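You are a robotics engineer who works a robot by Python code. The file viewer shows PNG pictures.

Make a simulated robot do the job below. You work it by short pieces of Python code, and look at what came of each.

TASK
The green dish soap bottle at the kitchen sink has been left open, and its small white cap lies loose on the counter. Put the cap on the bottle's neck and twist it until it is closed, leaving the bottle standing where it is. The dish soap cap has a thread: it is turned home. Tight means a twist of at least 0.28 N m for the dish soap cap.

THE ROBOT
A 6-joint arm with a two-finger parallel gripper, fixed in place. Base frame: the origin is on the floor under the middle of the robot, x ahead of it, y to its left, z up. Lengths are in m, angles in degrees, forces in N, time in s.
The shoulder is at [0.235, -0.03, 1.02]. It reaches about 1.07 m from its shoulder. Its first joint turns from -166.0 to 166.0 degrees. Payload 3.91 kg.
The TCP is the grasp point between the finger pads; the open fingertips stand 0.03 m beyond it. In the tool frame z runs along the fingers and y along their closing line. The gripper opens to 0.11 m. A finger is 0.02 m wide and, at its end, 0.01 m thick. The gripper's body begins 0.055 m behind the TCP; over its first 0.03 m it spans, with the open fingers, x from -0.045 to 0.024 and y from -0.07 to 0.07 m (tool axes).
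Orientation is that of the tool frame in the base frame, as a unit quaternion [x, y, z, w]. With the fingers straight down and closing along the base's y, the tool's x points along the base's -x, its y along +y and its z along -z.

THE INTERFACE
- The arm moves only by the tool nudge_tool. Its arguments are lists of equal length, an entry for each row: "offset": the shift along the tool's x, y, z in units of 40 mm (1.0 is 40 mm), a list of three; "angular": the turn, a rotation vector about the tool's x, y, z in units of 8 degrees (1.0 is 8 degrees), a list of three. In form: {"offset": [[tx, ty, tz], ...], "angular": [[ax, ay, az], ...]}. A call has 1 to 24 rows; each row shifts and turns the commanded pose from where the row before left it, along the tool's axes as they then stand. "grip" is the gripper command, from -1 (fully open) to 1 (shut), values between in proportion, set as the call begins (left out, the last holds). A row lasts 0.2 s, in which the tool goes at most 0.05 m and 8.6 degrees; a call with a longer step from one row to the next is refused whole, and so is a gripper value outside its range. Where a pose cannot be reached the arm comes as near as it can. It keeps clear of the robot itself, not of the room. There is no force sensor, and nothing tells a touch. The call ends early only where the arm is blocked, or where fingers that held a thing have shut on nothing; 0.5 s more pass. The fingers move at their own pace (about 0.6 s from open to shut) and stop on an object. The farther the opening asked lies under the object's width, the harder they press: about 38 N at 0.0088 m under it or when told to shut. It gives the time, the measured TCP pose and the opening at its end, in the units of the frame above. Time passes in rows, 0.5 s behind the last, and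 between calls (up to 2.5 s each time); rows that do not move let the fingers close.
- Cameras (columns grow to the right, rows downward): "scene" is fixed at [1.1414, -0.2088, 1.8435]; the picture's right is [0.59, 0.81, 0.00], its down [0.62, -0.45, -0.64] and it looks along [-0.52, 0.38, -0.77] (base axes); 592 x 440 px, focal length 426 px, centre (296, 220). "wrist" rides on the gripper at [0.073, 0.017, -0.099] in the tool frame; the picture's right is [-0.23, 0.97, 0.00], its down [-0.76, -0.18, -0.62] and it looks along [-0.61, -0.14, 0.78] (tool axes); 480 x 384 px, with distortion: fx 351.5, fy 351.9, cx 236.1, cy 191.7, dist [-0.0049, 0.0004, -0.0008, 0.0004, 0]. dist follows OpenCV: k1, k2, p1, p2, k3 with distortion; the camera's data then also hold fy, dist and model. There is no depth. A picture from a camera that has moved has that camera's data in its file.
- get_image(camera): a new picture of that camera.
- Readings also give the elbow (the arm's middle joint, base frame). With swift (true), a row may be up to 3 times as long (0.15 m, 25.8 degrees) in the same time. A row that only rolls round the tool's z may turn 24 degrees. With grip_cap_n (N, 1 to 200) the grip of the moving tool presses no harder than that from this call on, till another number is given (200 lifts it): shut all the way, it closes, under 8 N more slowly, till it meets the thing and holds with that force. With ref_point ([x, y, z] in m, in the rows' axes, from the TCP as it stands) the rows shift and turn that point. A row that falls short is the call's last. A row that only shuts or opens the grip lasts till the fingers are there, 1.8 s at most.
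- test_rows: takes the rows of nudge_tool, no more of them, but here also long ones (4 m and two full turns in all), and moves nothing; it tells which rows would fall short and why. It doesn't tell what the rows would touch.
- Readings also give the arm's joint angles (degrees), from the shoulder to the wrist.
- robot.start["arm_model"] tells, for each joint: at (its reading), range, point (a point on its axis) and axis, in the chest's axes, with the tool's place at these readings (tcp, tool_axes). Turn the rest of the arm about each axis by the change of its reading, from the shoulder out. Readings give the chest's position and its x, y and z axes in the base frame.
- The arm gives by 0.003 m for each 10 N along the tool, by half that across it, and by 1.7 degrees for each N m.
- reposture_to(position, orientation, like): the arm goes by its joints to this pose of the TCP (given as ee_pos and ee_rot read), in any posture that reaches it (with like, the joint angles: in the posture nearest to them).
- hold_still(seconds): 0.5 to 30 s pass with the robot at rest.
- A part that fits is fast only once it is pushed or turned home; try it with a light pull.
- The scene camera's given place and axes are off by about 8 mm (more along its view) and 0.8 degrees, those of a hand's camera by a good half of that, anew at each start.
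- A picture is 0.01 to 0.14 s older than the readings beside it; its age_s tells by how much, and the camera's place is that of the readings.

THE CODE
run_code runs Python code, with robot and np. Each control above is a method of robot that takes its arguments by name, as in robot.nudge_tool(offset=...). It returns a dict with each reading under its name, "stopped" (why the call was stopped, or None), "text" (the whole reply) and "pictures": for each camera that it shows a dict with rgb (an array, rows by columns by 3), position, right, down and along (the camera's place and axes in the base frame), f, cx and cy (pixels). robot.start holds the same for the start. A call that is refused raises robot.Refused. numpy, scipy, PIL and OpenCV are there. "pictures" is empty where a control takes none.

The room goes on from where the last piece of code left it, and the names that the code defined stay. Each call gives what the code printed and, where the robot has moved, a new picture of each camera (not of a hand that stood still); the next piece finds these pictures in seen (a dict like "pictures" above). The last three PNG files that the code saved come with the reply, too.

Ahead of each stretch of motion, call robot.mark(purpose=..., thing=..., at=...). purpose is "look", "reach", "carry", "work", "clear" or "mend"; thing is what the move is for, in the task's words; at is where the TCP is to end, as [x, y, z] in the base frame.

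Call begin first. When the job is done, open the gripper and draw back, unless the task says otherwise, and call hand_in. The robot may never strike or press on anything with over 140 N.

Request:
begin()

```text
The code runs in /workdir/runs/start0.
clock: 0.0
ee_pos: [0.4458, 0.3335, 1.3864]
ee_rot: [0.0, 1.0, 0.0, 0.001]
grip_width: 0.1097
joint angles: [-59.8, -3.8, 0.0, 80.4, 0.0, 103.4, 59.8]
elbow: [0.2399, -0.0197, 1.4508]
chest position: [0.2348, 0.0005, 1.0191]
chest axes: [[1.0, 0.0, -0.0001], [0.0, 1.0, 0.0], [0.0001, 0.0, 1.0]]
at 0 s; pictures: scene, wrist
```

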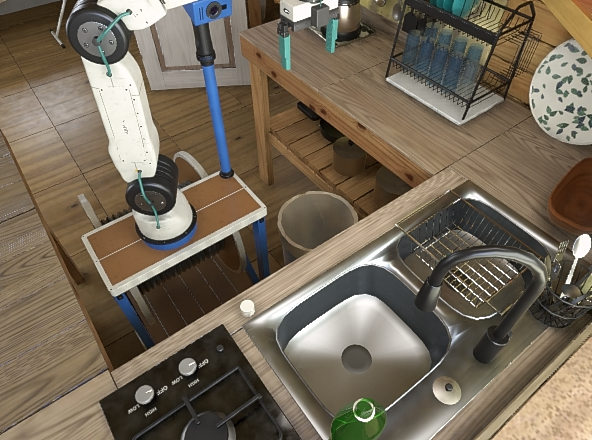

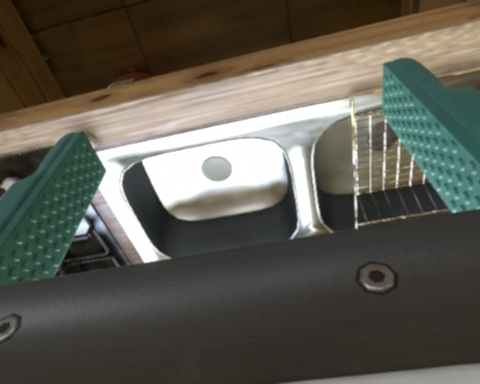

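```python
import numpy as np, cv2
from PIL import Image
s=robot.start
for k,v in s.items():
    if k!='pictures': print(k,v)
for c,p in s['pictures'].items():
    print(c,{k:v for k,v in p.items() if k!='rgb'})
im=s['pictures']['scene']['rgb']
Image.fromarray(im).resize((592*3,440*3),Image.LANCZOS).save('scene_big.png')
def crop(im,x0,y0,x1,y1,sc,name):
    Image.fromarray(im[y0:y1,x0:x1]).resize(((x1-x0)*sc,(y1-y0)*sc),Image.BICUBIC).save(name)
crop(im,222,283,272,333,16,'cap.png')
crop(im,320,380,400,440,12,'bottle.png')
```

```text
stopped None
text clock: 0.0
ee_pos: [0.4458, 0.3335, 1.3864]
ee_rot: [0.0, 1.0, 0.0, 0.001]
grip_width: 0.1097
joint angles: [-59.8, -3.8, 0.0, 80.4, 0.0, 103.4, 59.8]
elbow: [0.2399, -0.0197, 1.4508]
chest position: [0.2348, 0.0005, 1.0191]
chest axes: [[1.0, 0.0, -0.0001], [0.0, 1.0, 0.0], [0.0001, 0.0, 1.0]]
clock 0.0
ee_pos [0.4458, 0.3335, 1.3864]
ee_rot [0.0, 1.0, 0.0, 0.001]
grip_width 0.1097
joint angles [-59.8, -3.8, 0.0, 80.4, 0.0, 103.4, 59.8]
elbow [0.2399, -0.0197, 1.4508]
chest position [0.2348, 0.0005, 1.0191]
chest axes [[1.0, 0.0, -0.0001], [0.0, 1.0, 0.0], [0.0001, 0.0, 1.0]]
arm_model {'at': [-59.82, -3.83, 0.0, 80.4, 0.0, 103.44, 59.82], 'range': [[-164.0, 164.0], [-84.0, 118.0], [0.0, 0.0], [2.0, 147.0], [-164.0, 164.0], [-115.0, 115.0], [-172.0, 172.0]], 'point': [[-0.0001, -0.03, -0.1499], [-0.0001, -0.03, 0.0001], [-0.0044, -0.0375, 0.1288], [0.0062, -0.0192, 0.4319], [0.0686, 0.0882, 0.5042], [0.2116, 0.334, 0.5721], [0.2116, 0.334, 0.5021]], 'axis': [[0.0001, 0.0, -1.0], [-0.8645, 0.5027, 0.0], [0.0, 0.0, 0.0], [-0.8645, 0.5027, 0.0], [0.4889, 0.8408, 0.2325], [-0.8645, 0.5027, -0.0001], [0.0001, -0.0001, -1.0]], 'slides': [False, False, False, False, False, False, False], 'tcp': [0.2116, 0.334, 0.3671], 'tool_axes':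 [[-1.0, 0.0, -0.0001], [0.0, 1.0, -0.0001], [0.0001, -0.0001, -1.0]]}
scene {'position': array([ 1.1414, -0.2088,  1.8435]), 'right': array([0.5851, 0.811 , 0.    ]), 'down': array([ 0.6216, -0.4485, -0.6422]), 'along': array([-0.5208,  0.3758, -0.7665]), 'f': 426.2, 'cx': 296.0, 'cy': 220.0, 'age_s': 0.089}
wrist {'position': array([0.374 , 0.351 , 1.4846]), 'right': array([ 2.262e-01,  9.740e-01, -8.000e-04]), 'down': array([ 0.7624, -0.1766,  0.6226]), 'along': array([ 0.6063, -0.1414, -0.7826]), 'f': 351.5, 'cx': 236.1, 'cy': 191.7, 'fy': 351.9, 'dist': array([-0.0049,  0.0004, -0.0008,  0.0004,  0.    ]), 'model': 'radial', 'age_s': 0.096}
at 0 s; pictures: scene_big.png, cap.png, bottle.png
```

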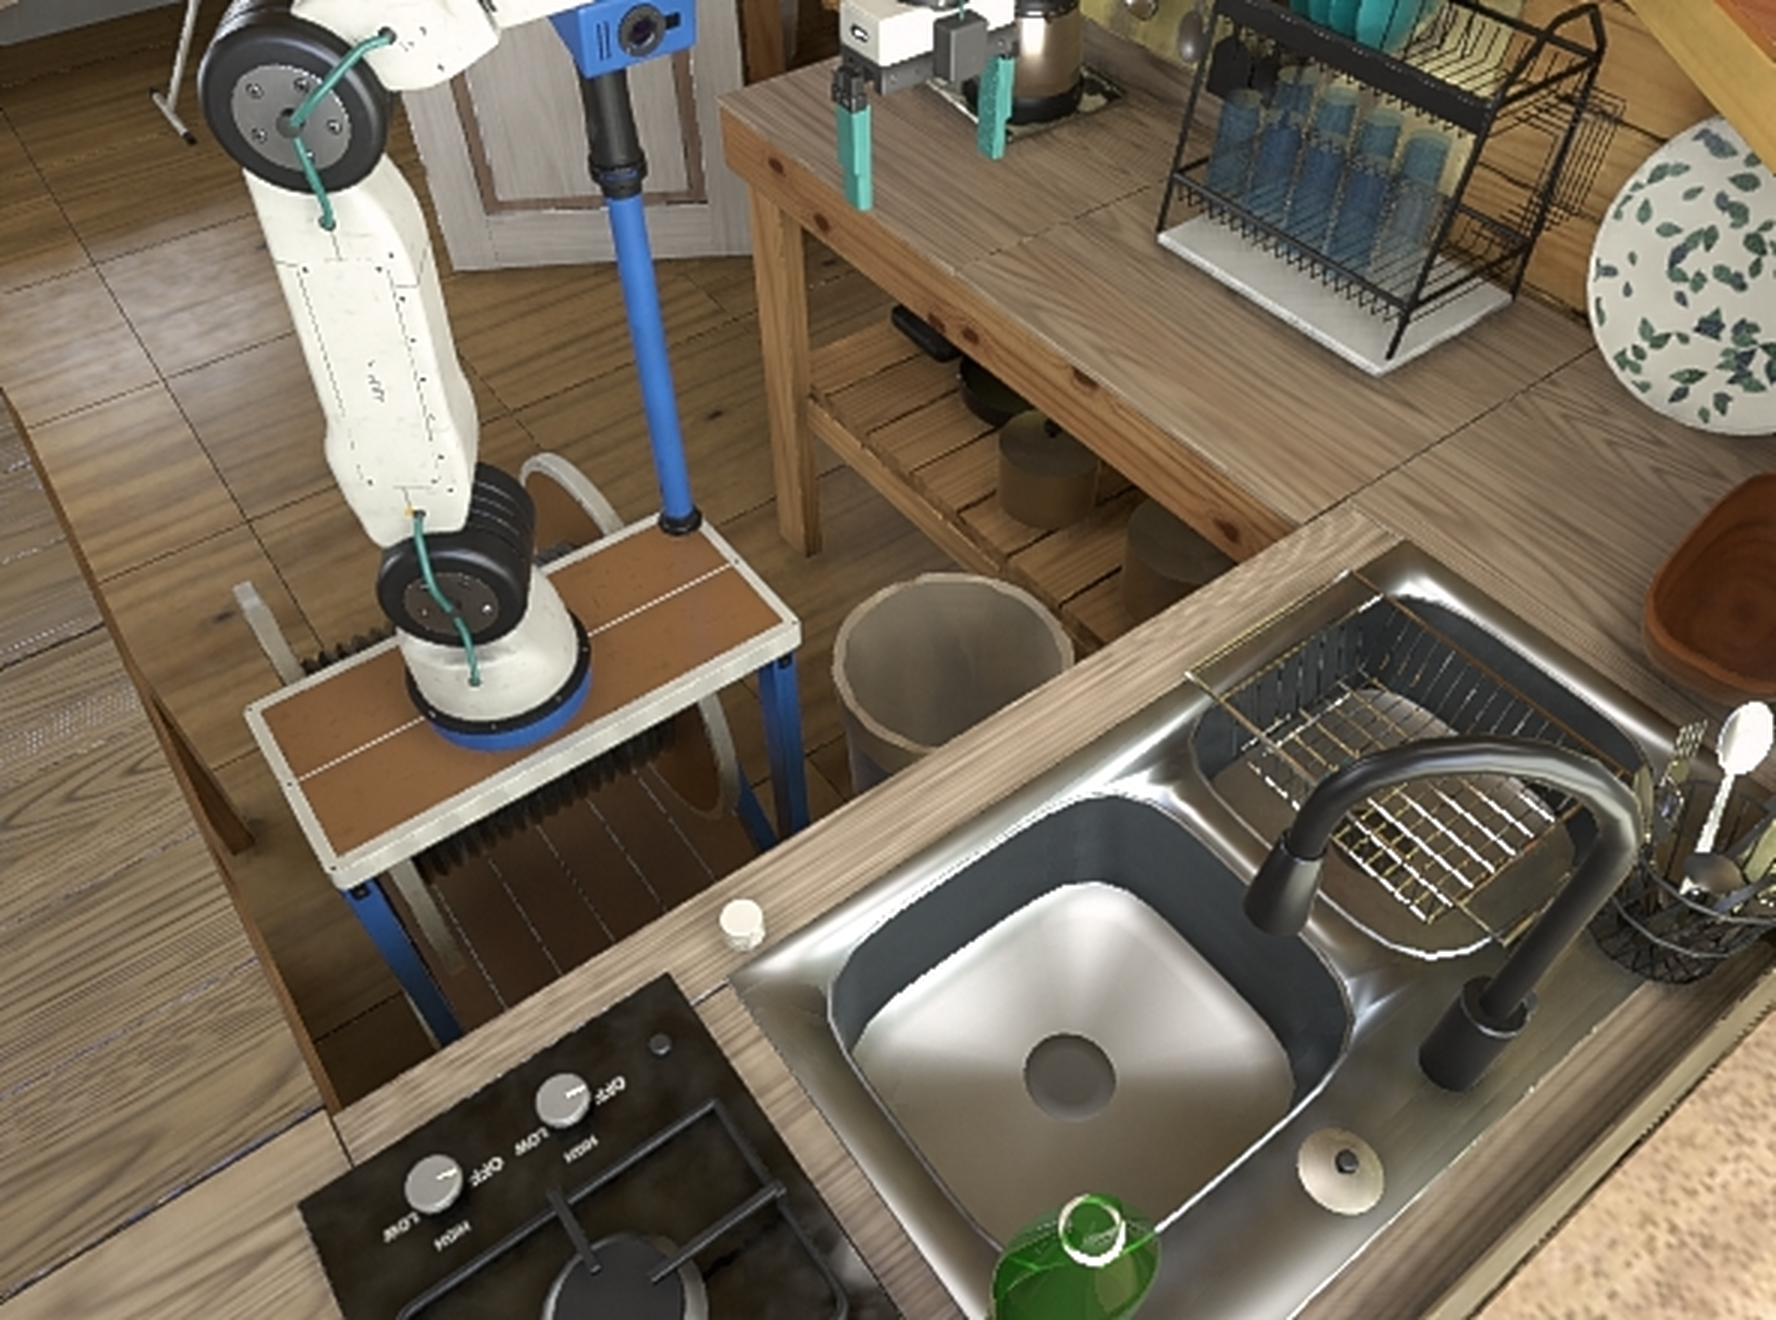

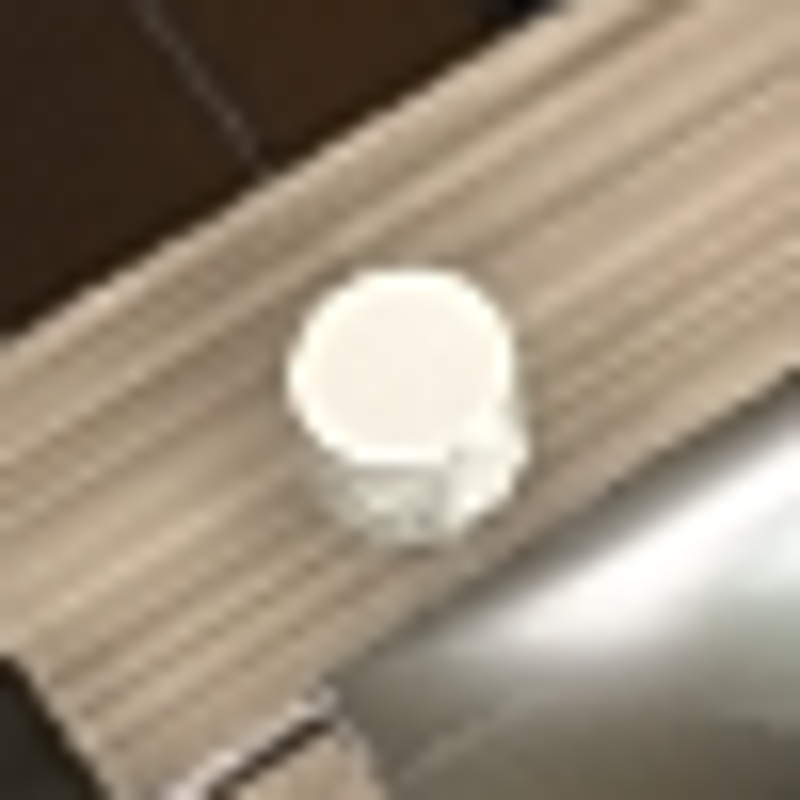

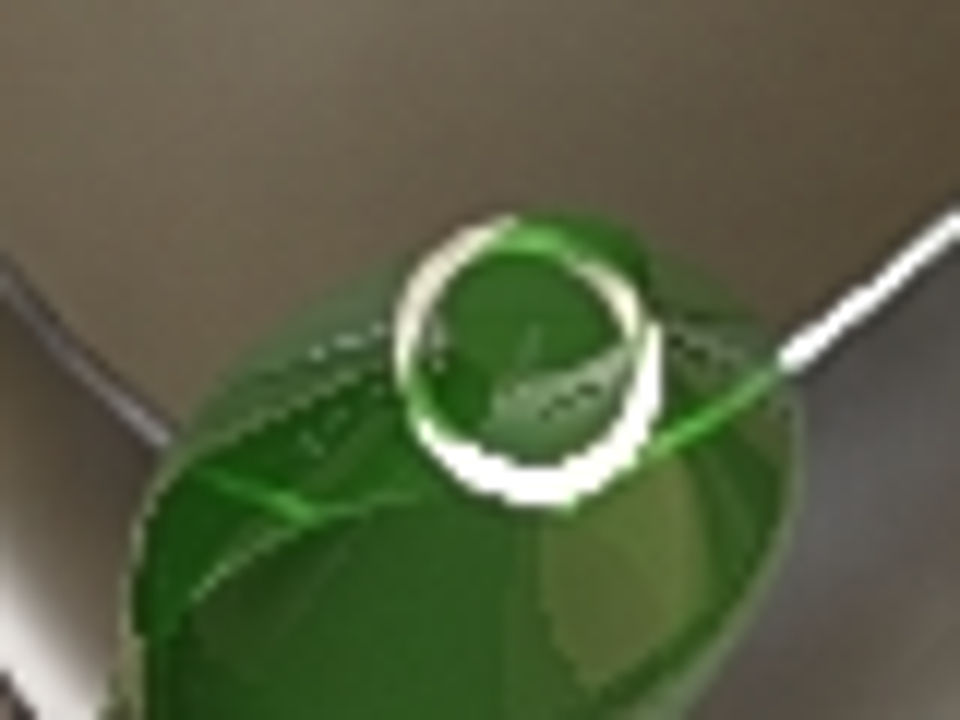

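```python
from scipy.spatial.transform import Rotation as Rot
S0=s['pictures']['scene']; W0=s['pictures']['wrist']
Image.fromarray(W0['rgb']).resize((480*3,384*3),Image.LANCZOS).save('wrist_big.png')
def ray(p,u,v):
    fx=p['f']; fy=p.get('fy',fx)
    if 'dist' in p:
        K=np.array([[fx,0,p['cx']],[0,fy,p['cy']],[0,0,1]])
        x,y=cv2.undistortPoints(np.array([[[u,v]]],float),K,np.array(p['dist'],float))[0,0]
    else:
        x=(u-p['cx'])/fx; y=(v-p['cy'])/fy
    d=np.array(p['along'])+x*np.array(p['right'])+y*np.array(p['down'])
    return np.array(p['position'],float),d/np.linalg.norm(d)
def proj(p,X):
    X=np.atleast_2d(X)-np.array(p['position'])
    x=X@np.array(p['right']);y=X@np.array(p['down']);z=X@np.array(p['along'])
    x=x/z;y=y/z
    if 'dist' in p:
        k1,k2,p1,p2,k3=p['dist']; r2=x*x+y*y; k=1+k1*r2+k2*r2**2+k3*r2**3
        x,y=x*k+2*p1*x*y+p2*(r2+2*x*x), y*k+p1*(r2+2*y*y)+2*p2*x*y
    return np.stack([p['f']*x+p['cx'],p.get('fy',p['f'])*y+p['cy']],1)
def onz(p,u,v,z):
    o,d=ray(p,u,v); return o+d*(z-o[2])/d[2]
def tri(rays):
    A=np.zeros((3,3));b=np.zeros(3)
    for o,d in rays:
        M=np.eye(3)-np.outer(d,d);A+=M;b+=M@o
    X=np.linalg.solve(A,b)
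    return X,[float(np.linalg.norm(np.cross(X-o,d))) for o,d in rays]
print('drain',tri([ray(S0,356.3,358.7),ray(W0,216.5,168)]))
print('rack corner',tri([ray(S0,396,225),ray(W0,352,97)]))
for z in (0.85,0.88,0.9,0.92,0.95):
    print(z,onz(S0,247,306,z+.02),onz(S0,243,326,z), proj(W0,onz(S0,247,306,z+.02)))
for z in (1.0,1.05,1.1,1.15,1.2):
    print(z,onz(S0,363.5,408.5,z))
print(proj(S0,np.array([[0.4458,0.3335-0.06,1.3564],[0.4458,0.3335+0.06,1.3564]])))
```

```text
drain (array([0.87156397, 0.18362585, 0.72941763]), [0.0012544803840301123, 0.0012544803840299746])
rack corner (array([0.67422727, 0.49231644, 0.88091808]), [0.003309278033415137, 0.003309278033414891])
0.85 [ 6.38791247e-01 -1.47531928e-04  8.70000000e-01] [ 0.67055259 -0.03352876  0.85      ] [[ 93.04686521 131.24071737]]
0.88 [ 0.65427996 -0.0065775   0.9       ] [ 0.68477043 -0.0388213   0.88      ] [[ 88.83344947 146.46677895]]
0.9 [ 0.66460577 -0.01086415  0.92      ] [ 0.69424899 -0.04234965  0.9       ] [[ 85.93463942 156.9492123 ]]
0.92 [ 0.67493158 -0.01515079  0.94      ] [ 0.70372755 -0.04587801  0.92      ] [[ 82.96077246 167.70898347]]
0.95 [ 0.69042029 -0.02158076  0.97      ] [ 0.71794539 -0.05117055  0.95      ] [[ 78.35293739 184.39249248]]
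1.0 [1.0183818  0.03679931 1.        ]
1.05 [1.02567393 0.02224096 1.05      ]
1.1 [1.03296606 0.00768262 1.1       ]
1.15 [ 1.04025819 -0.00687573  1.15      ]
1.2 [ 1.04755031 -0.02143408  1.2       ]
[[288.63220007  63.86986723]
 [332.09491335  47.34424024]]
at 0 s; pictures: wrist_big.png
```

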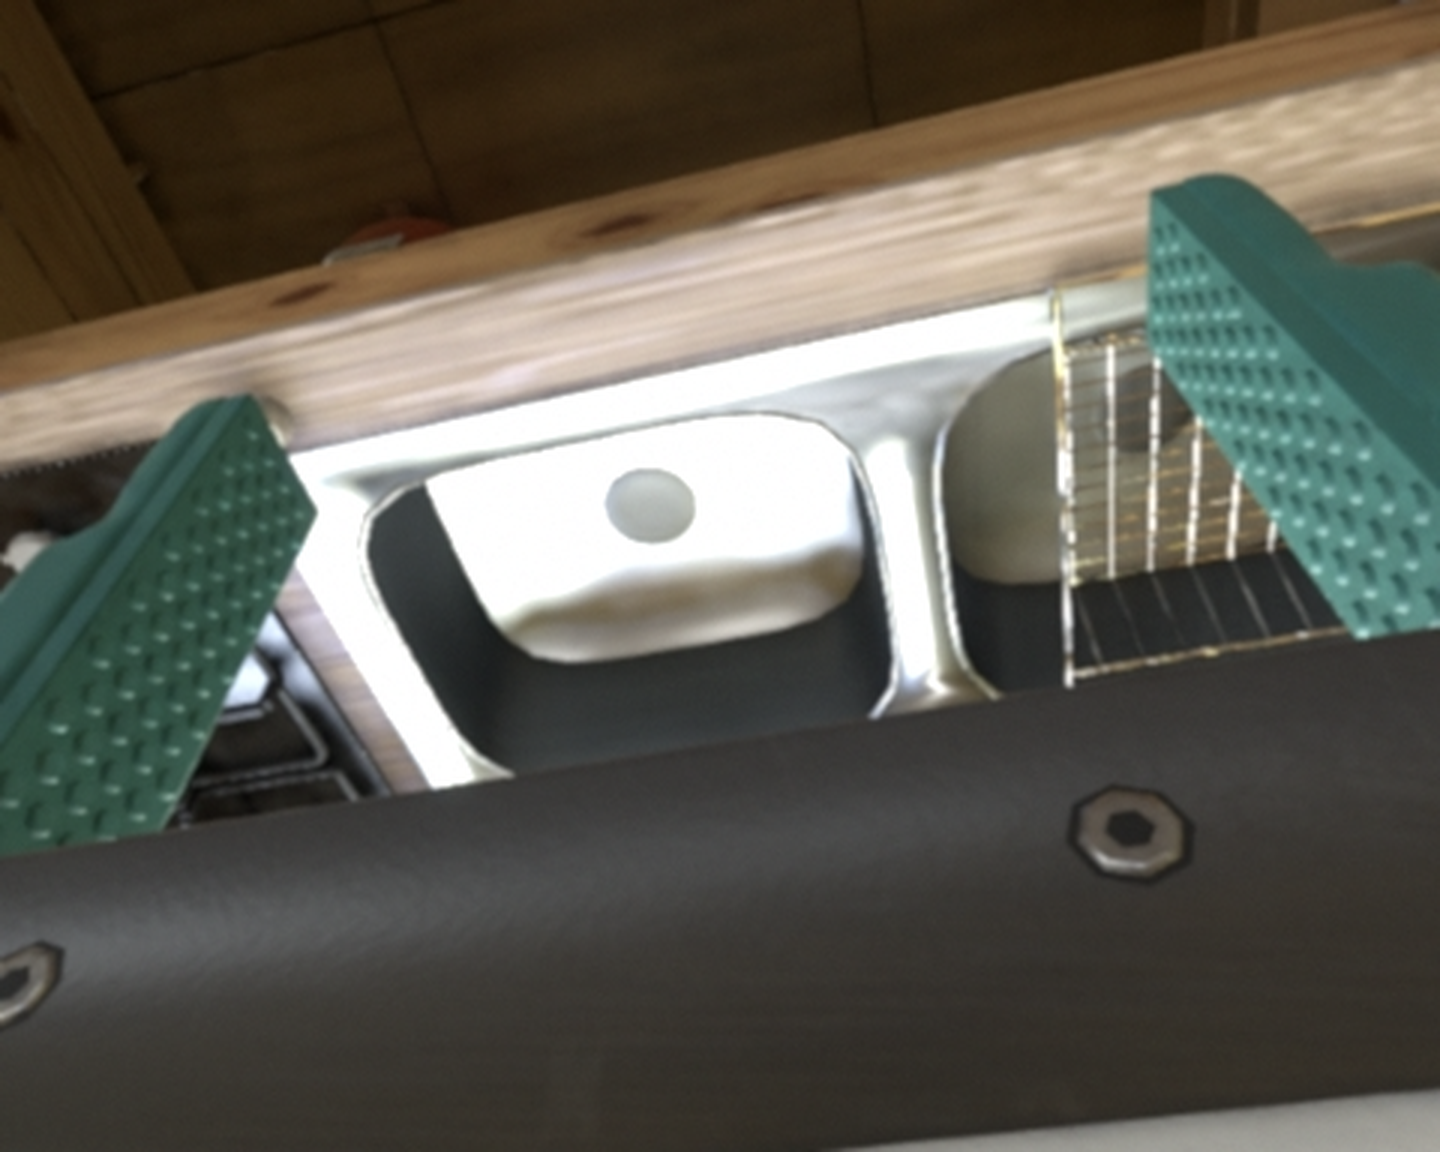

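```python
for nm,(u,v) in dict(back1=(474,438),back2=(591,322),gr1=(490,438),gr2=(591,336),sinkback=(430,438),faucet=(484,353),stopper=(447,390),front1=(111,372),front2=(447,168)).items():
    print(nm,onz(S0,u,v,0.875).round(3),onz(S0,u,v,1.0).round(3),onz(S0,u,v,1.2).round(3))
R0=Rot.from_quat([0,1,0,0])
def Ryaw(cw,tilt=0):  # cw: clockwise from above, deg ; tilt: fingers lean toward +x
    return Rot.from_euler('y',-tilt,degrees=True)*R0*Rot.from_euler('z',cw,degrees=True)
Rs=Rot.from_quat(s['ee_rot']); ps=np.array(s['ee_pos'])
camT=Rs.inv().apply(W0['position']-ps); camA=Rs.inv().apply(np.array([W0['right'],W0['down'],W0['along']]))
print(camT,camA)
def simcam(p,R):
    d=dict(W0); d['position']=p+R.apply(camT); a=R.apply(camA); d['right'],d['down'],d['along']=a; return d
for p,cw,t in [((0.6,0.1,1.3),0,18),((0.64,0.05,1.34),0,12),((0.64,0.05,1.32),-10,16),((0.66,0.02,1.39),0,0)]:
    c=simcam(np.array(p),Ryaw(cw,t))
    print(p,cw,t,proj(c,np.array([[1.026,.022,1.05],[1.033,.008,1.1],[1.04,-.007,1.15],[1.03,.01,.88],[.652,-.005,.89]])).round(0).tolist())
cmd={'p':ps.copy(),'R':Rs}
def rows_from(poses,start=None):
    p,R=(cmd['p'],cmd['R']) if start is None else start
    off=[];ang=[]
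    for q,Q in poses:
        off.append((R.inv().apply(np.array(q)-p)/0.04).tolist())
        ang.append((np.degrees((R.inv()*Q).as_rotvec())/8).tolist())
        p,R=np.array(q),Q
    return off,ang
for z in (1.10,1.12,1.14,1.15,1.16):
    o,a=rows_from([((0.8,0,1.2),Ryaw(-80)),((1.033,0.008,z),Ryaw(-165))])
    print(z,robot.test_rows(offset=o,angular=a)['text'])
```

```text
back1 [1.178 0.22  0.875] [1.173 0.165 1.   ] [1.166 0.076 1.2  ]
back2 [1.176 0.665 0.875] [1.172 0.552 1.   ] [1.164 0.371 1.2  ]
gr1 [1.198 0.247 0.875] [1.19  0.188 1.   ] [1.179 0.094 1.2  ]
gr2 [1.196 0.63  0.875] [1.189 0.522 1.   ] [1.178 0.348 1.2  ]
sinkback [1.125 0.146 0.875] [1.127 0.1   1.   ] [1.13  0.027 1.2  ]
faucet [1.073 0.386 0.875] [1.081 0.309 1.   ] [1.096 0.186 1.2  ]
stopper [1.079 0.25  0.875] [1.087 0.191 1.   ] [1.1   0.096 1.2  ]
front1 [ 0.603 -0.341  0.875] [ 0.673 -0.324  1.   ] [ 0.784 -0.297  1.2  ]
front2 [0.593 0.802 0.875] [0.664 0.671 1.   ] [0.777 0.462 1.2  ]
[ 0.07160346  0.0175     -0.0983434 ] [[-0.22619795  0.974       0.0012524 ]
 [-0.76364367 -0.1766     -0.62107396]
 [-0.60473359 -0.1414      0.78381103]]
(0.6, 0.1, 1.3) 0 18 [[235.0, 209.0], [230.0, 238.0], [224.0, 268.0], [224.0, 141.0], [133.0, -62.0]]
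(0.64, 0.05, 1.34) 0 12 [[262.0, 202.0], [257.0, 230.0], [251.0, 260.0], [249.0, 139.0], [177.0, -80.0]]
(0.64, 0.05, 1.32) -10 16 [[229.0, 193.0], [221.0, 221.0], [211.0, 252.0], [223.0, 125.0], [181.0, -122.0]]
(0.66, 0.02, 1.39) 0 0 [[285.0, 229.0], [280.0, 255.0], [274.0, 284.0], [271.0, 175.0], [218.0, -24.0]]
1.1 every row is in reach
1.12 every row is in reach
1.14 every row is in reach
1.15 would fall short: row 2 (row 2: the arm is stretched; short by 0.004 m and 1.0 degrees; no clear posture reaches the last pose from here; it does with the tool turned by [15.0, -26.0, 0.0] degrees about the base axes)
1.16 would fall short: row 2 (row 2: the arm is stretched; short by 0.008 m and 2.0 degrees; no clear posture reaches the last pose from here; it does with the tool turned by [15.0, -26.0, 0.0] degrees about the base axes)
at 0 s; pictures: scene, wrist
```

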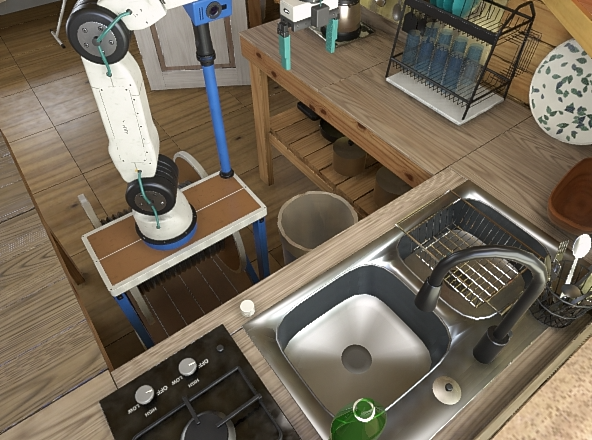

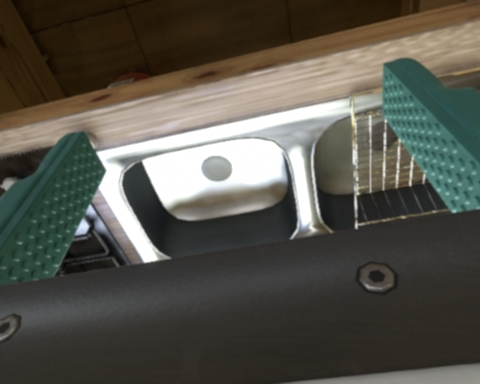

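```python
from scipy.interpolate import CubicSpline
views=[]
def rec(r,tag):
    views.append(dict(tag=tag,p=np.array(r['ee_pos']),R=Rot.from_quat(r['ee_rot']),g=r['grip_width'],q=r['joint angles'],pics=r['pictures'],cp=cmd['p'].copy(),cR=cmd['R']))
cmd={'p':ps.copy(),'R':Rs,'cw':0.0,'tilt':0.0}
rec(s,'start')
def ease(n):
    t=np.arange(1,n+1)/n
    return (1-np.cos(np.pi*t))/2
def path(wps,n):
    # wps: list of (x,y,z,cw,tilt)
    P=np.array([list(cmd['p'])+[cmd['cw'],cmd['tilt']]]+[list(w) for w in wps],float)
    d=np.sqrt((np.diff(P[:,:3],axis=0)**2).sum(1)+(np.diff(P[:,3:],axis=0)**2).sum(1)*0.003**2)
    u=np.r_[0,np.cumsum(d)];u/=u[-1]
    f=CubicSpline(u,P,bc_type='natural')
    return f(ease(n))
def run(Q,tag,test=False,**kw):
    poses=[(q[:3],Ryaw(q[3],q[4])) for q in Q]
    o,a=rows_from(poses)
    print('max step',np.linalg.norm(o,axis=1).max()*40,'mm',np.linalg.norm(a,axis=1).max()*8,'deg')
    if test:
        print(robot.test_rows(offset=o,angular=a)['text']);return
    r=robot.nudge_tool(offset=o,angular=a,**kw)
    cmd.update(p=np.array(Q[-1][:3]),R=poses[-1][1],cw=Q[-1][3],tilt=Q[-1][4])
    print(r['text'])
    print('err mm',((np.array(r['ee_pos'])-cmd['p'])*1000).round(2),'deg(base)',np.degrees((Rot.from_quat(r['ee_rot'])*cmd['R'].inv()).as_rotvec()).round(2))
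    rec(r,tag)
    return r
def big(im,sc,name):
    Image.fromarray(im).resize((im.shape[1]*sc,im.shape[0]*sc),Image.LANCZOS).save(name)
robot.mark(purpose='reach',thing='dish soap cap',at=[0.652,-0.005,0.91])
r=run(path([(0.61,0.10,1.29,0,20)],10),'wp1')
print(r['pictures'].keys())
```

```text
max step 46.552169195128016 mm 3.0901699437494767 deg
clock: 2.5
ee_pos: [0.6095, 0.1015, 1.2904]
ee_rot: [-0.002, 0.985, 0.001, 0.173]
grip_width: 0.1097
joint angles: [-23.3, -18.5, 0.0, 108.4, -8.1, 72.0, 24.4]
elbow: [0.142, -0.0669, 1.4404]
joints allow a turn about the tool's z of: [140.0, -190.0]
chest position: [0.2347, 0.0004, 1.0191]
chest axes: [[1.0, 0.0, 0.0], [0.0, 1.0, 0.0], [0.0, 0.0, 1.0]]
err mm [-0.5  1.5  0.4] deg(base) [0.07 0.08 0.25]
dict_keys([])
at 2 s; pictures: scene, wrist
```

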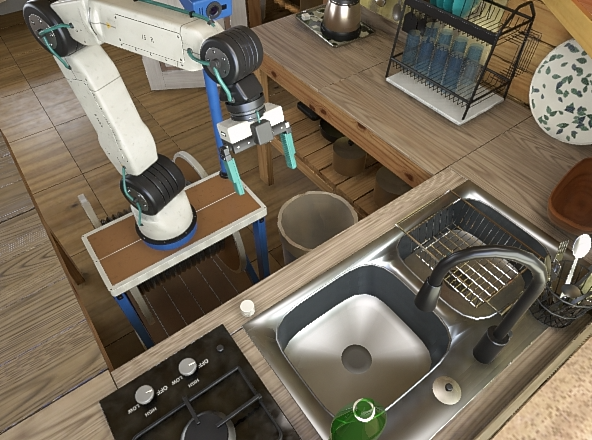

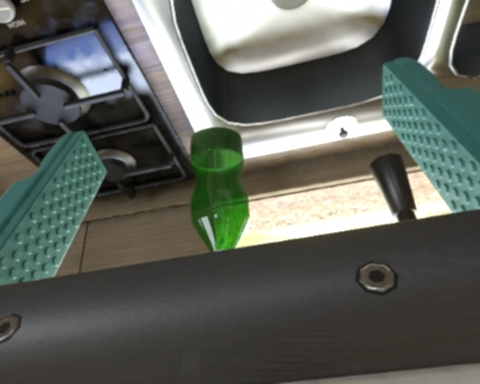

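```python
def snap(n=6):
    out={}
    for c in ('scene','wrist'):
        ps_=[robot.get_image(camera=c) for _ in range(n)]
        d=dict(ps_[-1]['pictures'][c])
        d['avg']=np.mean([x['pictures'][c]['rgb'].astype(float) for x in ps_],0)
        d['rgb']=d['avg'].round().astype(np.uint8)
        out[c]=d
    return out,ps_[-1]
pics,rr=snap(3); print(rr['text'])
views[-1]['pics']=pics
W1=pics['wrist']; print({k:v for k,v in W1.items() if k not in('rgb','avg')})
crop(W1['rgb'],160,115,280,265,8,'b1.png')
for z in (1.05,1.1,1.12,1.13,1.14,1.15,1.17,1.2):
    X=onz(S0,363.5,408.5,z); print(X.round(4),proj(W1,X).round(1),proj(W1,[X[0],X[1],0.878]).round(1))
print('stopper',tri([ray(S0,448.5,386.5),ray(W1,343.5,133.5)]))
print('knob',tri([ray(S0,187,366),ray(W1,4,13)]))
print('spout',tri([ray(S0,426,301),ray(W1,386,160)]))
print(onz(W1,216,127,0.878),onz(W1,191,140,0.878),onz(W1,241,137,0.878))
```

```text
taken
{'position': array([0.5077, 0.1181, 1.3579]), 'right': array([0.2107, 0.9747, 0.0741]), 'down': array([ 0.5059, -0.1736,  0.8449]), 'along': array([ 0.8365, -0.1405, -0.5297]), 'f': 351.5, 'cx': 236.1, 'cy': 191.7, 'fy': 351.9, 'dist': array([-0.0049,  0.0004, -0.0008,  0.0004,  0.    ]), 'model': 'radial', 'age_s': 0.069}
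[1.0257 0.0222 1.05  ] [[232.  202.4]] [[226.1 128. ]]
[1.033  0.0077 1.1   ] [[226.6 231.5]] [[220.  131.9]]
[1.0359 0.0019 1.12  ] [[224.3 243.7]] [[217.6 133.4]]
[ 1.0373e+00 -1.1000e-03  1.1300e+00] [[223.1 249.9]] [[216.4 134.1]]
[ 1.0388 -0.004   1.14  ] [[222.  256.2]] [[215.2 134.8]]
[ 1.0403 -0.0069  1.15  ] [[220.8 262.5]] [[214.  135.6]]
[ 1.0432 -0.0127  1.17  ] [[218.4 275.5]] [[211.6 137.1]]
[ 1.0476 -0.0214  1.2   ] [[214.6 295.5]] [[208.1 139.2]]
stopper (array([1.07834198, 0.24614062, 0.90521197]), [0.0021082043488566374, 0.002108204348856453])
knob (array([ 0.70553565, -0.1951594 ,  0.90448132]), [0.0005283391751023763, 0.0005283391751025608])
spout (array([0.94631072, 0.26125049, 1.07095004]), [0.002007799948729613, 0.00200779994872949])
[1.01699019 0.00367737 0.878     ] [ 1.03956566 -0.0555948   0.878     ] [1.06093528 0.04542316 0.878     ]
at 2 s; pictures: b1.png
```

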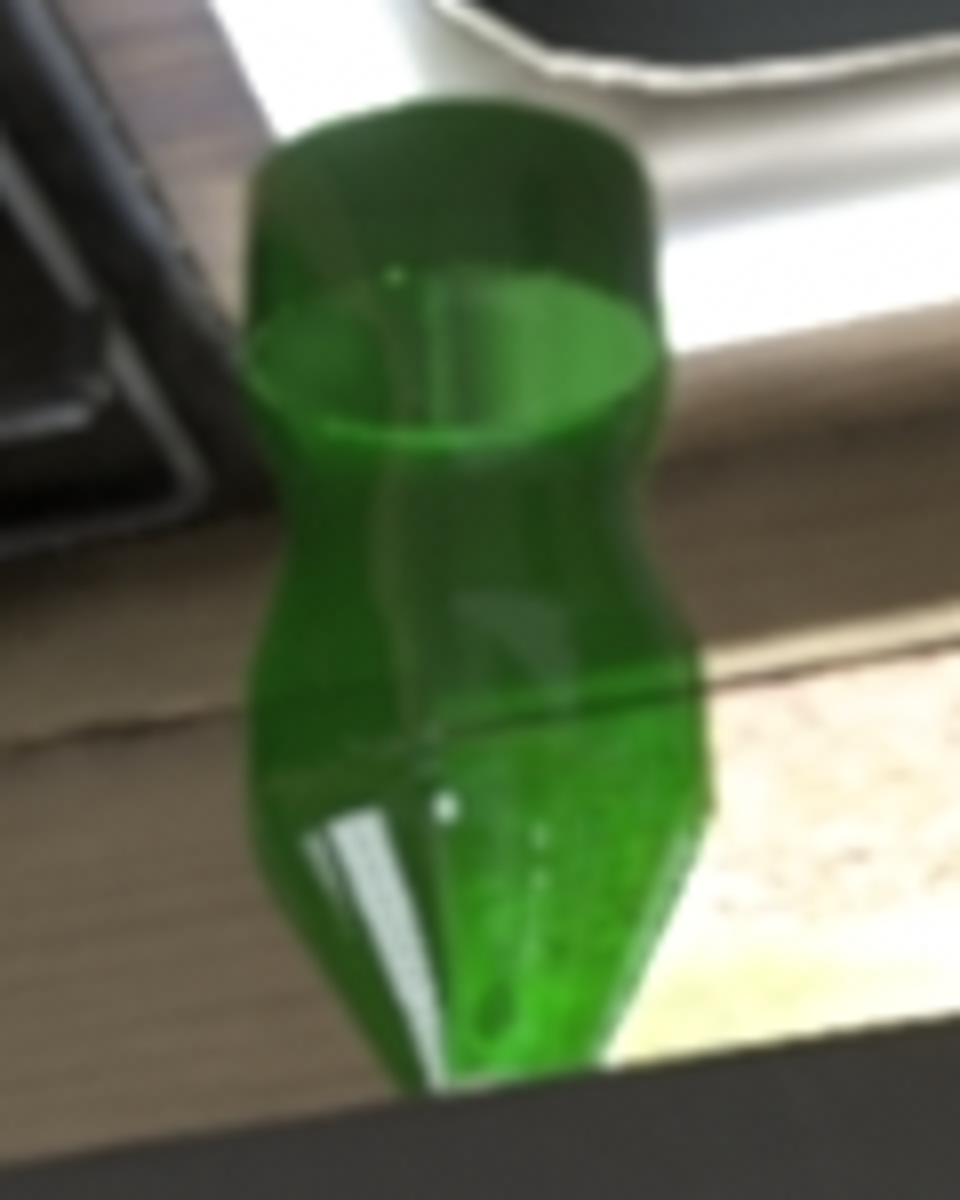

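```python
def Ryaw(cw,tilt=0):  # lean first (fingers toward +x), then turn clockwise about the vertical
    return Rot.from_euler('z',-cw,degrees=True)*Rot.from_euler('y',-tilt,degrees=True)*R0
sh=np.array([0.2347,-0.0296,1.0192])
for tilt in (20,25,30,35,45):
    out=[]
    for cw in (-90,-80,-70,0,70,80,90):
        R=Ryaw(cw,tilt); C=np.array([1.041,-0.007,1.16])
        p=C-R.apply([0,0,0.015]); w=p-R.apply([0,0,0.205])
        out.append(round(np.linalg.norm(w-sh),3))
    print(tilt,out)
tilt=30
poses=[((0.603,-0.005,0.985),Ryaw(0,tilt)),((0.645,-0.005,0.905),Ryaw(0,tilt)),((0.7,-0.005,1.1),Ryaw(-10,tilt))]
poses+=[(C+[0,0,0.035]-Ryaw(-70,tilt).apply([0,0,0.015]),Ryaw(-70,tilt))]
poses+=[(C-Ryaw(cw,tilt).apply([0,0,0.015]),Ryaw(cw,tilt)) for cw in range(-80,81,10)]
o,a=rows_from(poses); print(robot.test_rows(offset=o,angular=a))
```

```text
20 [np.float64(0.88), np.float64(0.868), np.float64(0.856), np.float64(0.81), np.float64(0.86), np.float64(0.871), np.float64(0.883)]
25 [np.float64(0.878), np.float64(0.863), np.float64(0.848), np.float64(0.791), np.float64(0.853), np.float64(0.868), np.float64(0.883)]
30 [np.float64(0.876), np.float64(0.858), np.float64(0.841), np.float64(0.771), np.float64(0.846), np.float64(0.864), np.float64(0.882)]
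35 [np.float64(0.874), np.float64(0.854), np.float64(0.833), np.float64(0.752), np.float64(0.84), np.float64(0.86), np.float64(0.881)]
45 [np.float64(0.869), np.float64(0.844), np.float64(0.819), np.float64(0.715), np.float64(0.827), np.float64(0.852), np.float64(0.877)]
{'stopped': None, 'text': 'would fall short: row 1, 2 (row 1: joint 3 at its end (1 is at the shoulder); short by 0.038 m and 1.0 degrees; another posture of the arm reaches the last pose)', 'would fall short': 'row 1, 2 (row 1: joint 3 at its end (1 is at the shoulder); short by 0.038 m and 1.0 degrees; another posture of the arm reaches the last pose)', 'pictures': {}}
at 2 s; pictures: scene, wrist
```

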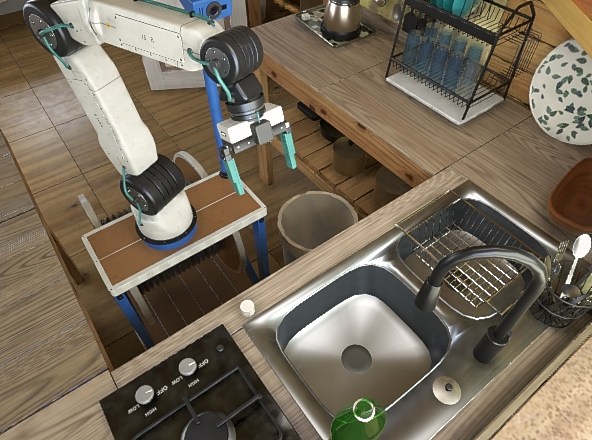

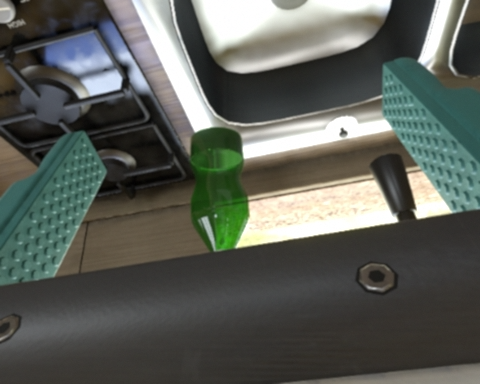

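```python
from scipy.optimize import least_squares
am=s['arm_model']; chest=np.array(s['chest position'])
def fk(q):
    R=Rot.identity(); t=np.zeros(3); pts=[]
    for i in range(7):
        ax=np.array(am['axis'][i]); pt=np.array(am['point'][i])
        pts.append(R.apply(pt)+t+chest)
        if np.linalg.norm(ax)<.5: continue
        Ri=Rot.from_rotvec(ax/np.linalg.norm(ax)*np.radians(q[i]-am['at'][i]))
        t=t+R.apply(pt-Ri.apply(pt)); R=R*Ri
    return R.apply(am['tcp'])+t+chest, R*Rot.from_matrix(np.array(am['tool_axes']).T),pts
def ik(p,R,q0):
    idx=[0,1,3,4,5,6]
    def f(x):
        q=np.zeros(7);q[idx]=x;a,b,_=fk(q)
        return np.r_[a-p,0.2*(b*R.inv()).as_rotvec()]*1000
    sol=least_squares(f,np.array(q0)[idx]);q=np.zeros(7);q[idx]=sol.x
    return q,np.linalg.norm(sol.fun)
print(fk(views[-1]['q'])[0],views[-1]['p'])
capC=np.array([0.652,-0.005,0.892])
Rg=Ryaw(-60,30)
pre=capC-Rg.apply([0,0,0.125]); print(pre)
Q=path([(*pre,-60,30)],14)
q=views[-1]['q']
for w in Q:
    q,e=ik(w[:3],Ryaw(w[3],w[4]),q); print(w.round(3),q.round(1),round(e,2))
q,e=ik(capC-Rg.apply([0,0,0.015]),Rg,q); print(q.round(1))
run(Q,'',test=True)
for cw in range(-80,81,10):
    q,e=ik(C-Ryaw(cw,30).apply([0,0,0.015]),Ryaw(cw,30),q); print(cw,q.round(1),round(e,2))
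```

```text
[0.60959336 0.10199612 1.28943211] [0.6095 0.1015 1.2904]
[ 0.62075    -0.05912659  1.00025318]
[ 0.61   0.098  1.286 -0.752 20.125] [-22.6 -18.9   0.  109.2  -7.8  71.1  23.1] 0.0
[ 0.611  0.092  1.276 -2.971 20.495] [-21.2 -19.5   0.  111.1  -6.7  69.   19.6] 0.0
[ 0.611  0.083  1.258 -6.545 21.091] [-18.9 -20.4   0.  114.2  -4.8  65.7  13.5] 0.0
[  0.612   0.07    1.235 -11.295  21.883] [-15.6 -21.3   0.  118.   -1.8  61.5   4.9] 0.0
[  0.613   0.055   1.208 -16.983  22.831] [-11.5 -21.9   0.  122.3   2.6  56.9  -6.5] 0.0
[  0.614   0.038   1.177 -23.324  23.887] [ -6.5 -21.8   0.  126.5   8.5  52.6 -20.6] 0.0
[ 6.150e-01  2.000e-02  1.145e+00 -3.000e+01  2.500e+01] [ -1.2 -20.7   0.  130.3  15.6  49.2 -36.7] 0.0
[ 6.1700e-01  3.0000e-03  1.1130e+00 -3.6676e+01  2.6113e+01] [  4.  -18.5   0.  133.4  23.   47.1 -53.8] 0.0
[ 6.1800e-01 -1.4000e-02  1.0820e+00 -4.3017e+01  2.7169e+01] [  8.8 -15.4   0.  135.5  29.7  46.3 -70. ] 0.0
[ 6.1900e-01 -2.9000e-02  1.0550e+00 -4.8705e+01  2.8117e+01] [ 12.7 -11.8   0.  136.8  34.9  46.3 -84. ] 0.0
[ 6.2000e-01 -4.2000e-02  1.0320e+00 -5.3455e+01  2.8909e+01] [ 15.7  -8.3   0.  137.4  38.4  46.7 -95. ] 0.0
[ 6.2000e-01 -5.1000e-02  1.0150e+00 -5.7029e+01  2.9505e+01] [  17.9   -5.4    0.   137.6   40.4   47.2 -102.8] 0.0
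[ 6.2100e-01 -5.7000e-02  1.0040e+00 -5.9248e+01  2.9875e+01] [  19.1   -3.5    0.   137.5   41.4   47.5 -107.4] 0.0
[ 6.21e-01 -5.90e-02  1.00e+00 -6.00e+01  3.00e+01] [  19.5   -2.8    0.   137.5   41.7   47.6 -108.9] 0.0
[  11.1   10.5    0.   139.6   58.4   33.7 -121.8]
max step 36.798473237611645 mm 6.767606512647344 deg
every row is in reach
-80 [  6.2  55.3   0.   24.   30.2  97.4 -81.4] 0.0
-70 [  6.   48.1   0.   37.5  29.1  86.9 -75.6] 0.0
-60 [  5.5  43.4   0.   45.8  27.6  78.7 -68.1] 0.0
-50 [  4.8  39.8   0.   52.   25.5  71.6 -59.4] 0.0
-40 [  3.8  37.    0.   56.8  22.4  65.3 -49.5] 0.0
-30 [  2.6  34.9   0.   60.3  18.1  60.1 -38.2] 0.0
-20 [  1.2  33.4   0.   62.8  12.6  56.2 -25.7] 0.0
-10 [ -0.3  32.5   0.   64.2   6.   53.8 -12. ] 0.0
0 [-1.9 32.3  0.  64.5 -1.2 53.2  2.3] 0.0
10 [-3.4 32.7  0.  63.8 -8.2 54.4 16.5] 0.0
20 [ -4.9  33.8   0.   62.1 -14.5  57.3  29.8] 0.0
30 [ -6.2  35.5   0.   59.3 -19.6  61.7  42. ] 0.0
40 [ -7.4  37.8   0.   55.4 -23.5  67.2  52.8] 0.0
50 [ -8.3  40.9   0.   50.2 -26.3  73.8  62.3] 0.0
60 [ -8.9  44.7   0.   43.5 -28.2  81.2  70.7] 0.0
70 [ -9.3  49.9   0.   34.1 -29.4  89.9  77.8] 0.0
80 [ -9.4  62.    0.   11.  -31.1 104.4  80.8] 0.06
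at 2 s; pictures: scene, wrist
```

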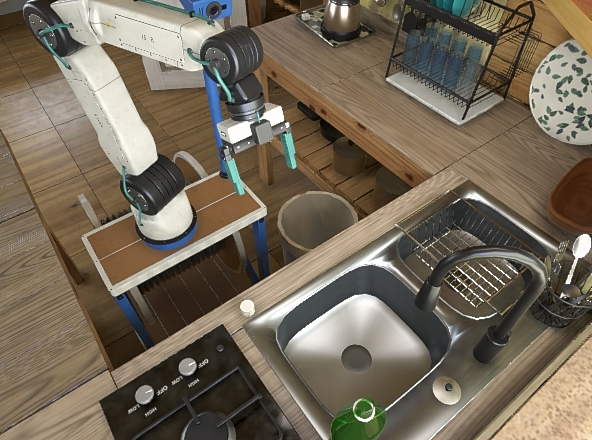

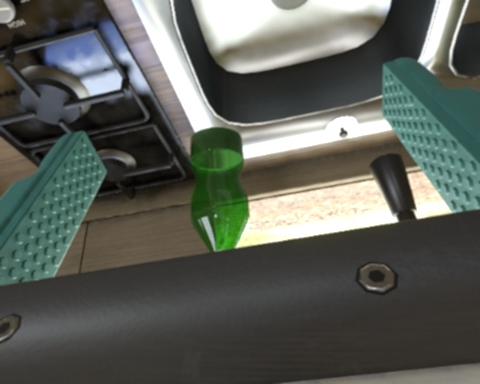

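```python
np.set_printoptions(suppress=True)
robot.mark(purpose='reach',thing='dish soap cap',at=[0.648,-0.012,0.906])
r=run(Q,'pre1',grip=-0.25)
views[-1]['pics'],_=snap(4)
big(views[-1]['pics']['wrist']['rgb'],3,'w.png')
```

```text
max step 36.798473237611645 mm 6.767606512647344 deg
clock: 5.7
ee_pos: [0.6214, -0.0605, 1.0008]
ee_rot: [-0.482, 0.837, 0.131, 0.223]
grip_width: 0.0693
joint angles: [19.5, -2.8, 0.0, 137.4, 41.6, 47.9, -108.8]
elbow: [0.253, -0.034, 1.45]
joints allow a turn about the tool's z of: [280.0, -60.0]
chest position: [0.2347, 0.0004, 1.0191]
chest axes: [[1.0, 0.0, -0.0001], [0.0, 1.0, 0.0], [0.0001, 0.0, 1.0]]
err mm [ 0.65 -1.37  0.55] deg(base) [ 0.11  0.22 -0.06]
at 6 s; pictures: scene, wrist, w.png
```

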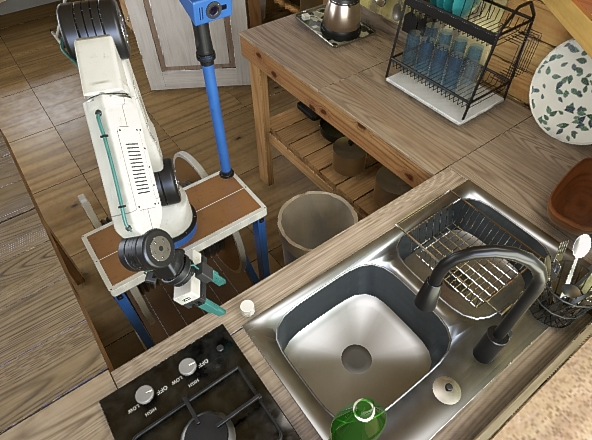

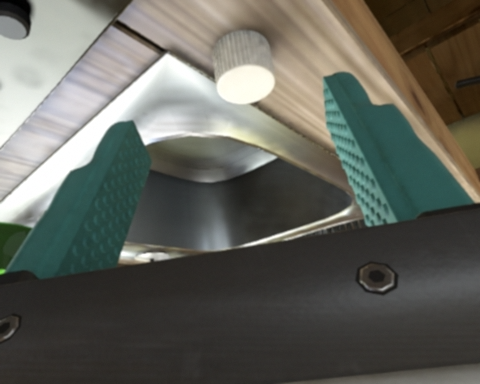

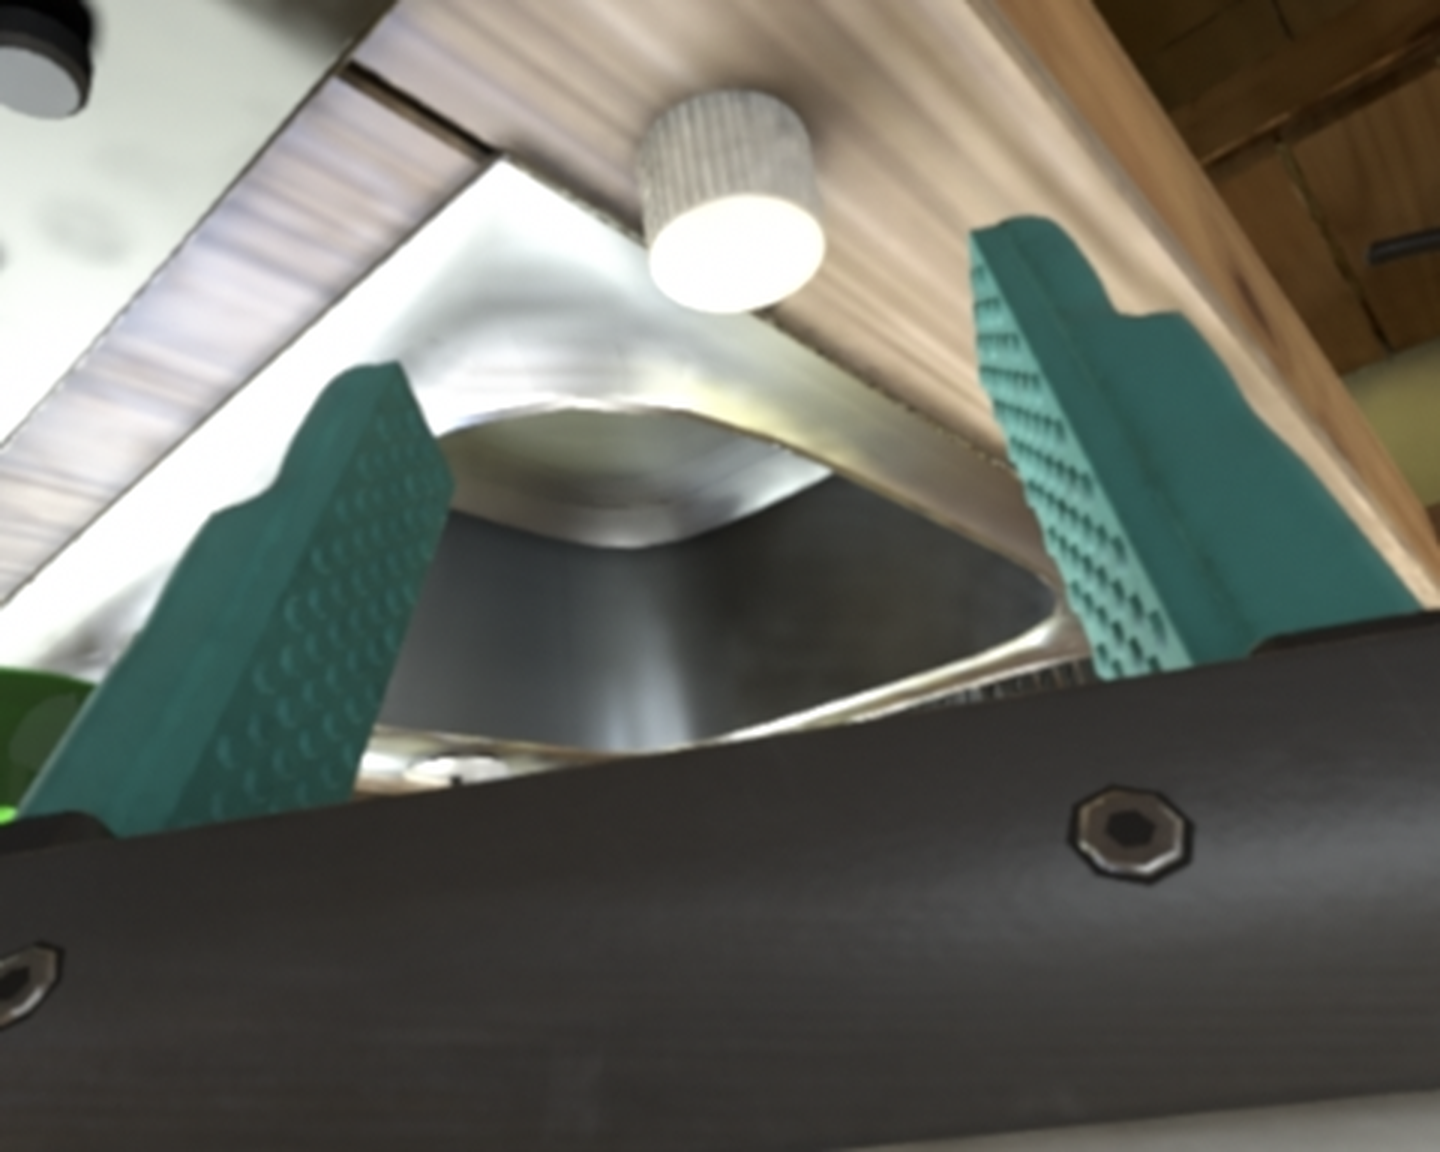

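```python
from PIL import ImageDraw
W2=views[-1]['pics']['wrist']; S2=views[-1]['pics']['scene']; S1=views[1]['pics']['scene']
def tile(im,x0,y0,x1,y1,sc,pts=None,grid=10,gain=1.0,curves=None):
    a=np.clip(im[y0:y1,x0:x1].astype(float)*gain,0,255).astype(np.uint8)
    I=Image.fromarray(a).resize(((x1-x0)*sc,(y1-y0)*sc),Image.BICUBIC); d=ImageDraw.Draw(I)
    if grid:
        for x in range((x0//grid+1)*grid,x1,grid):
            X=(x-x0+.5)*sc; d.line([X,0,X,8],fill='red'); d.text((X+2,8),str(x),fill='red')
            for y in range((y0//grid+1)*grid,y1,grid):
                Y=(y-y0+.5)*sc; d.ellipse([X-1,Y-1,X+1,Y+1],fill='red')
        for y in range((y0//grid+1)*grid,y1,grid):
            Y=(y-y0+.5)*sc; d.line([0,Y,8,Y],fill='red'); d.text((10,Y-5),str(y),fill='red')
    if pts is not None:
        for u,v in pts:
            X=(u-x0+.5)*sc;Y=(v-y0+.5)*sc; d.ellipse([X-2,Y-2,X+2,Y+2],fill='blue')
    if curves is not None:
        for c in curves:
            d.line([((u-x0+.5)*sc,(v-y0+.5)*sc) for u,v in c],fill='magenta')
    return I
def mosaic(ts,nc,name):
    w=max(t.width for t in ts);h=max(t.height for t in ts)
    M=Image.new('RGB',(w*nc,h*((len(ts)+nc-1)//nc)))
    for i,t in enumerate(ts): M.paste(t,((i%nc)*w,(i//nc)*h))
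    M.save(name)
mosaic([tile(W1['rgb'],55,120,125,190,10),tile(W1['rgb'],360,52,430,122,10),tile(W2['rgb'],100,110,170,180,10),tile(W2['rgb'],300,65,370,135,10)],2,'f.png')
mosaic([tile(W0['rgb'],55,120,125,190,10),tile(W0['rgb'],360,52,430,122,10),tile(W2['rgb'],40,230,140,290,7),tile(W2['rgb'],340,190,440,250,7)],2,'f2.png')
for v in views:
    w=v['pics']['wrist']
    print(v['R'].inv().apply(w['position']-v['p']),v['R'].inv().apply(np.array([w['right'],w['down'],w['along']])).round(4).tolist())
    g=v['g']/2
    print(proj(w,v['p']+v['R'].apply([[.01,-g,.03],[-.01,-g,.03],[.01,g,.03],[-.01,g,.03]])).round(1))
print(tri([ray(W2,245.3,84),ray(S2,246.6,305.4)]))
print(tri([ray(W2,167,52),ray(S2,242.6,325.6)]))
```

```text
[ 0.07160346  0.0175     -0.0983434 ] [[-0.2262, 0.974, 0.0013], [-0.7636, -0.1766, -0.6211], [-0.6047, -0.1414, 0.7838]]
[[102.4 144.4]
 [122.4 181.5]
 [369.9  87.4]
 [369.7 133.3]]
[ 0.07264567  0.01712233 -0.09810445] [[-0.2268, 0.9739, 0.0047], [-0.7629, -0.1747, -0.6224], [-0.6054, -0.1448, 0.7827]]
[[105.5 145.8]
 [125.2 182.7]
 [372.6  89.5]
 [372.2 135.1]]
[ 0.07367342  0.01696302 -0.09840886] [[-0.2246, 0.9745, -0.0025], [-0.7625, -0.1774, -0.6221], [-0.6067, -0.1378, 0.7829]]
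[[148.9 138.4]
 [165.5 176.3]
 [316.4 103. ]
 [320.4 146.3]]
(array([ 0.65199352, -0.00438285,  0.90463773]), [0.0037106538810752856, 0.0037106538810754365])
(array([ 0.68221485, -0.03754236,  0.87930218]), [0.001493023742294503, 0.0014930237422946004])
at 6 s; pictures: f.png, f2.png
```

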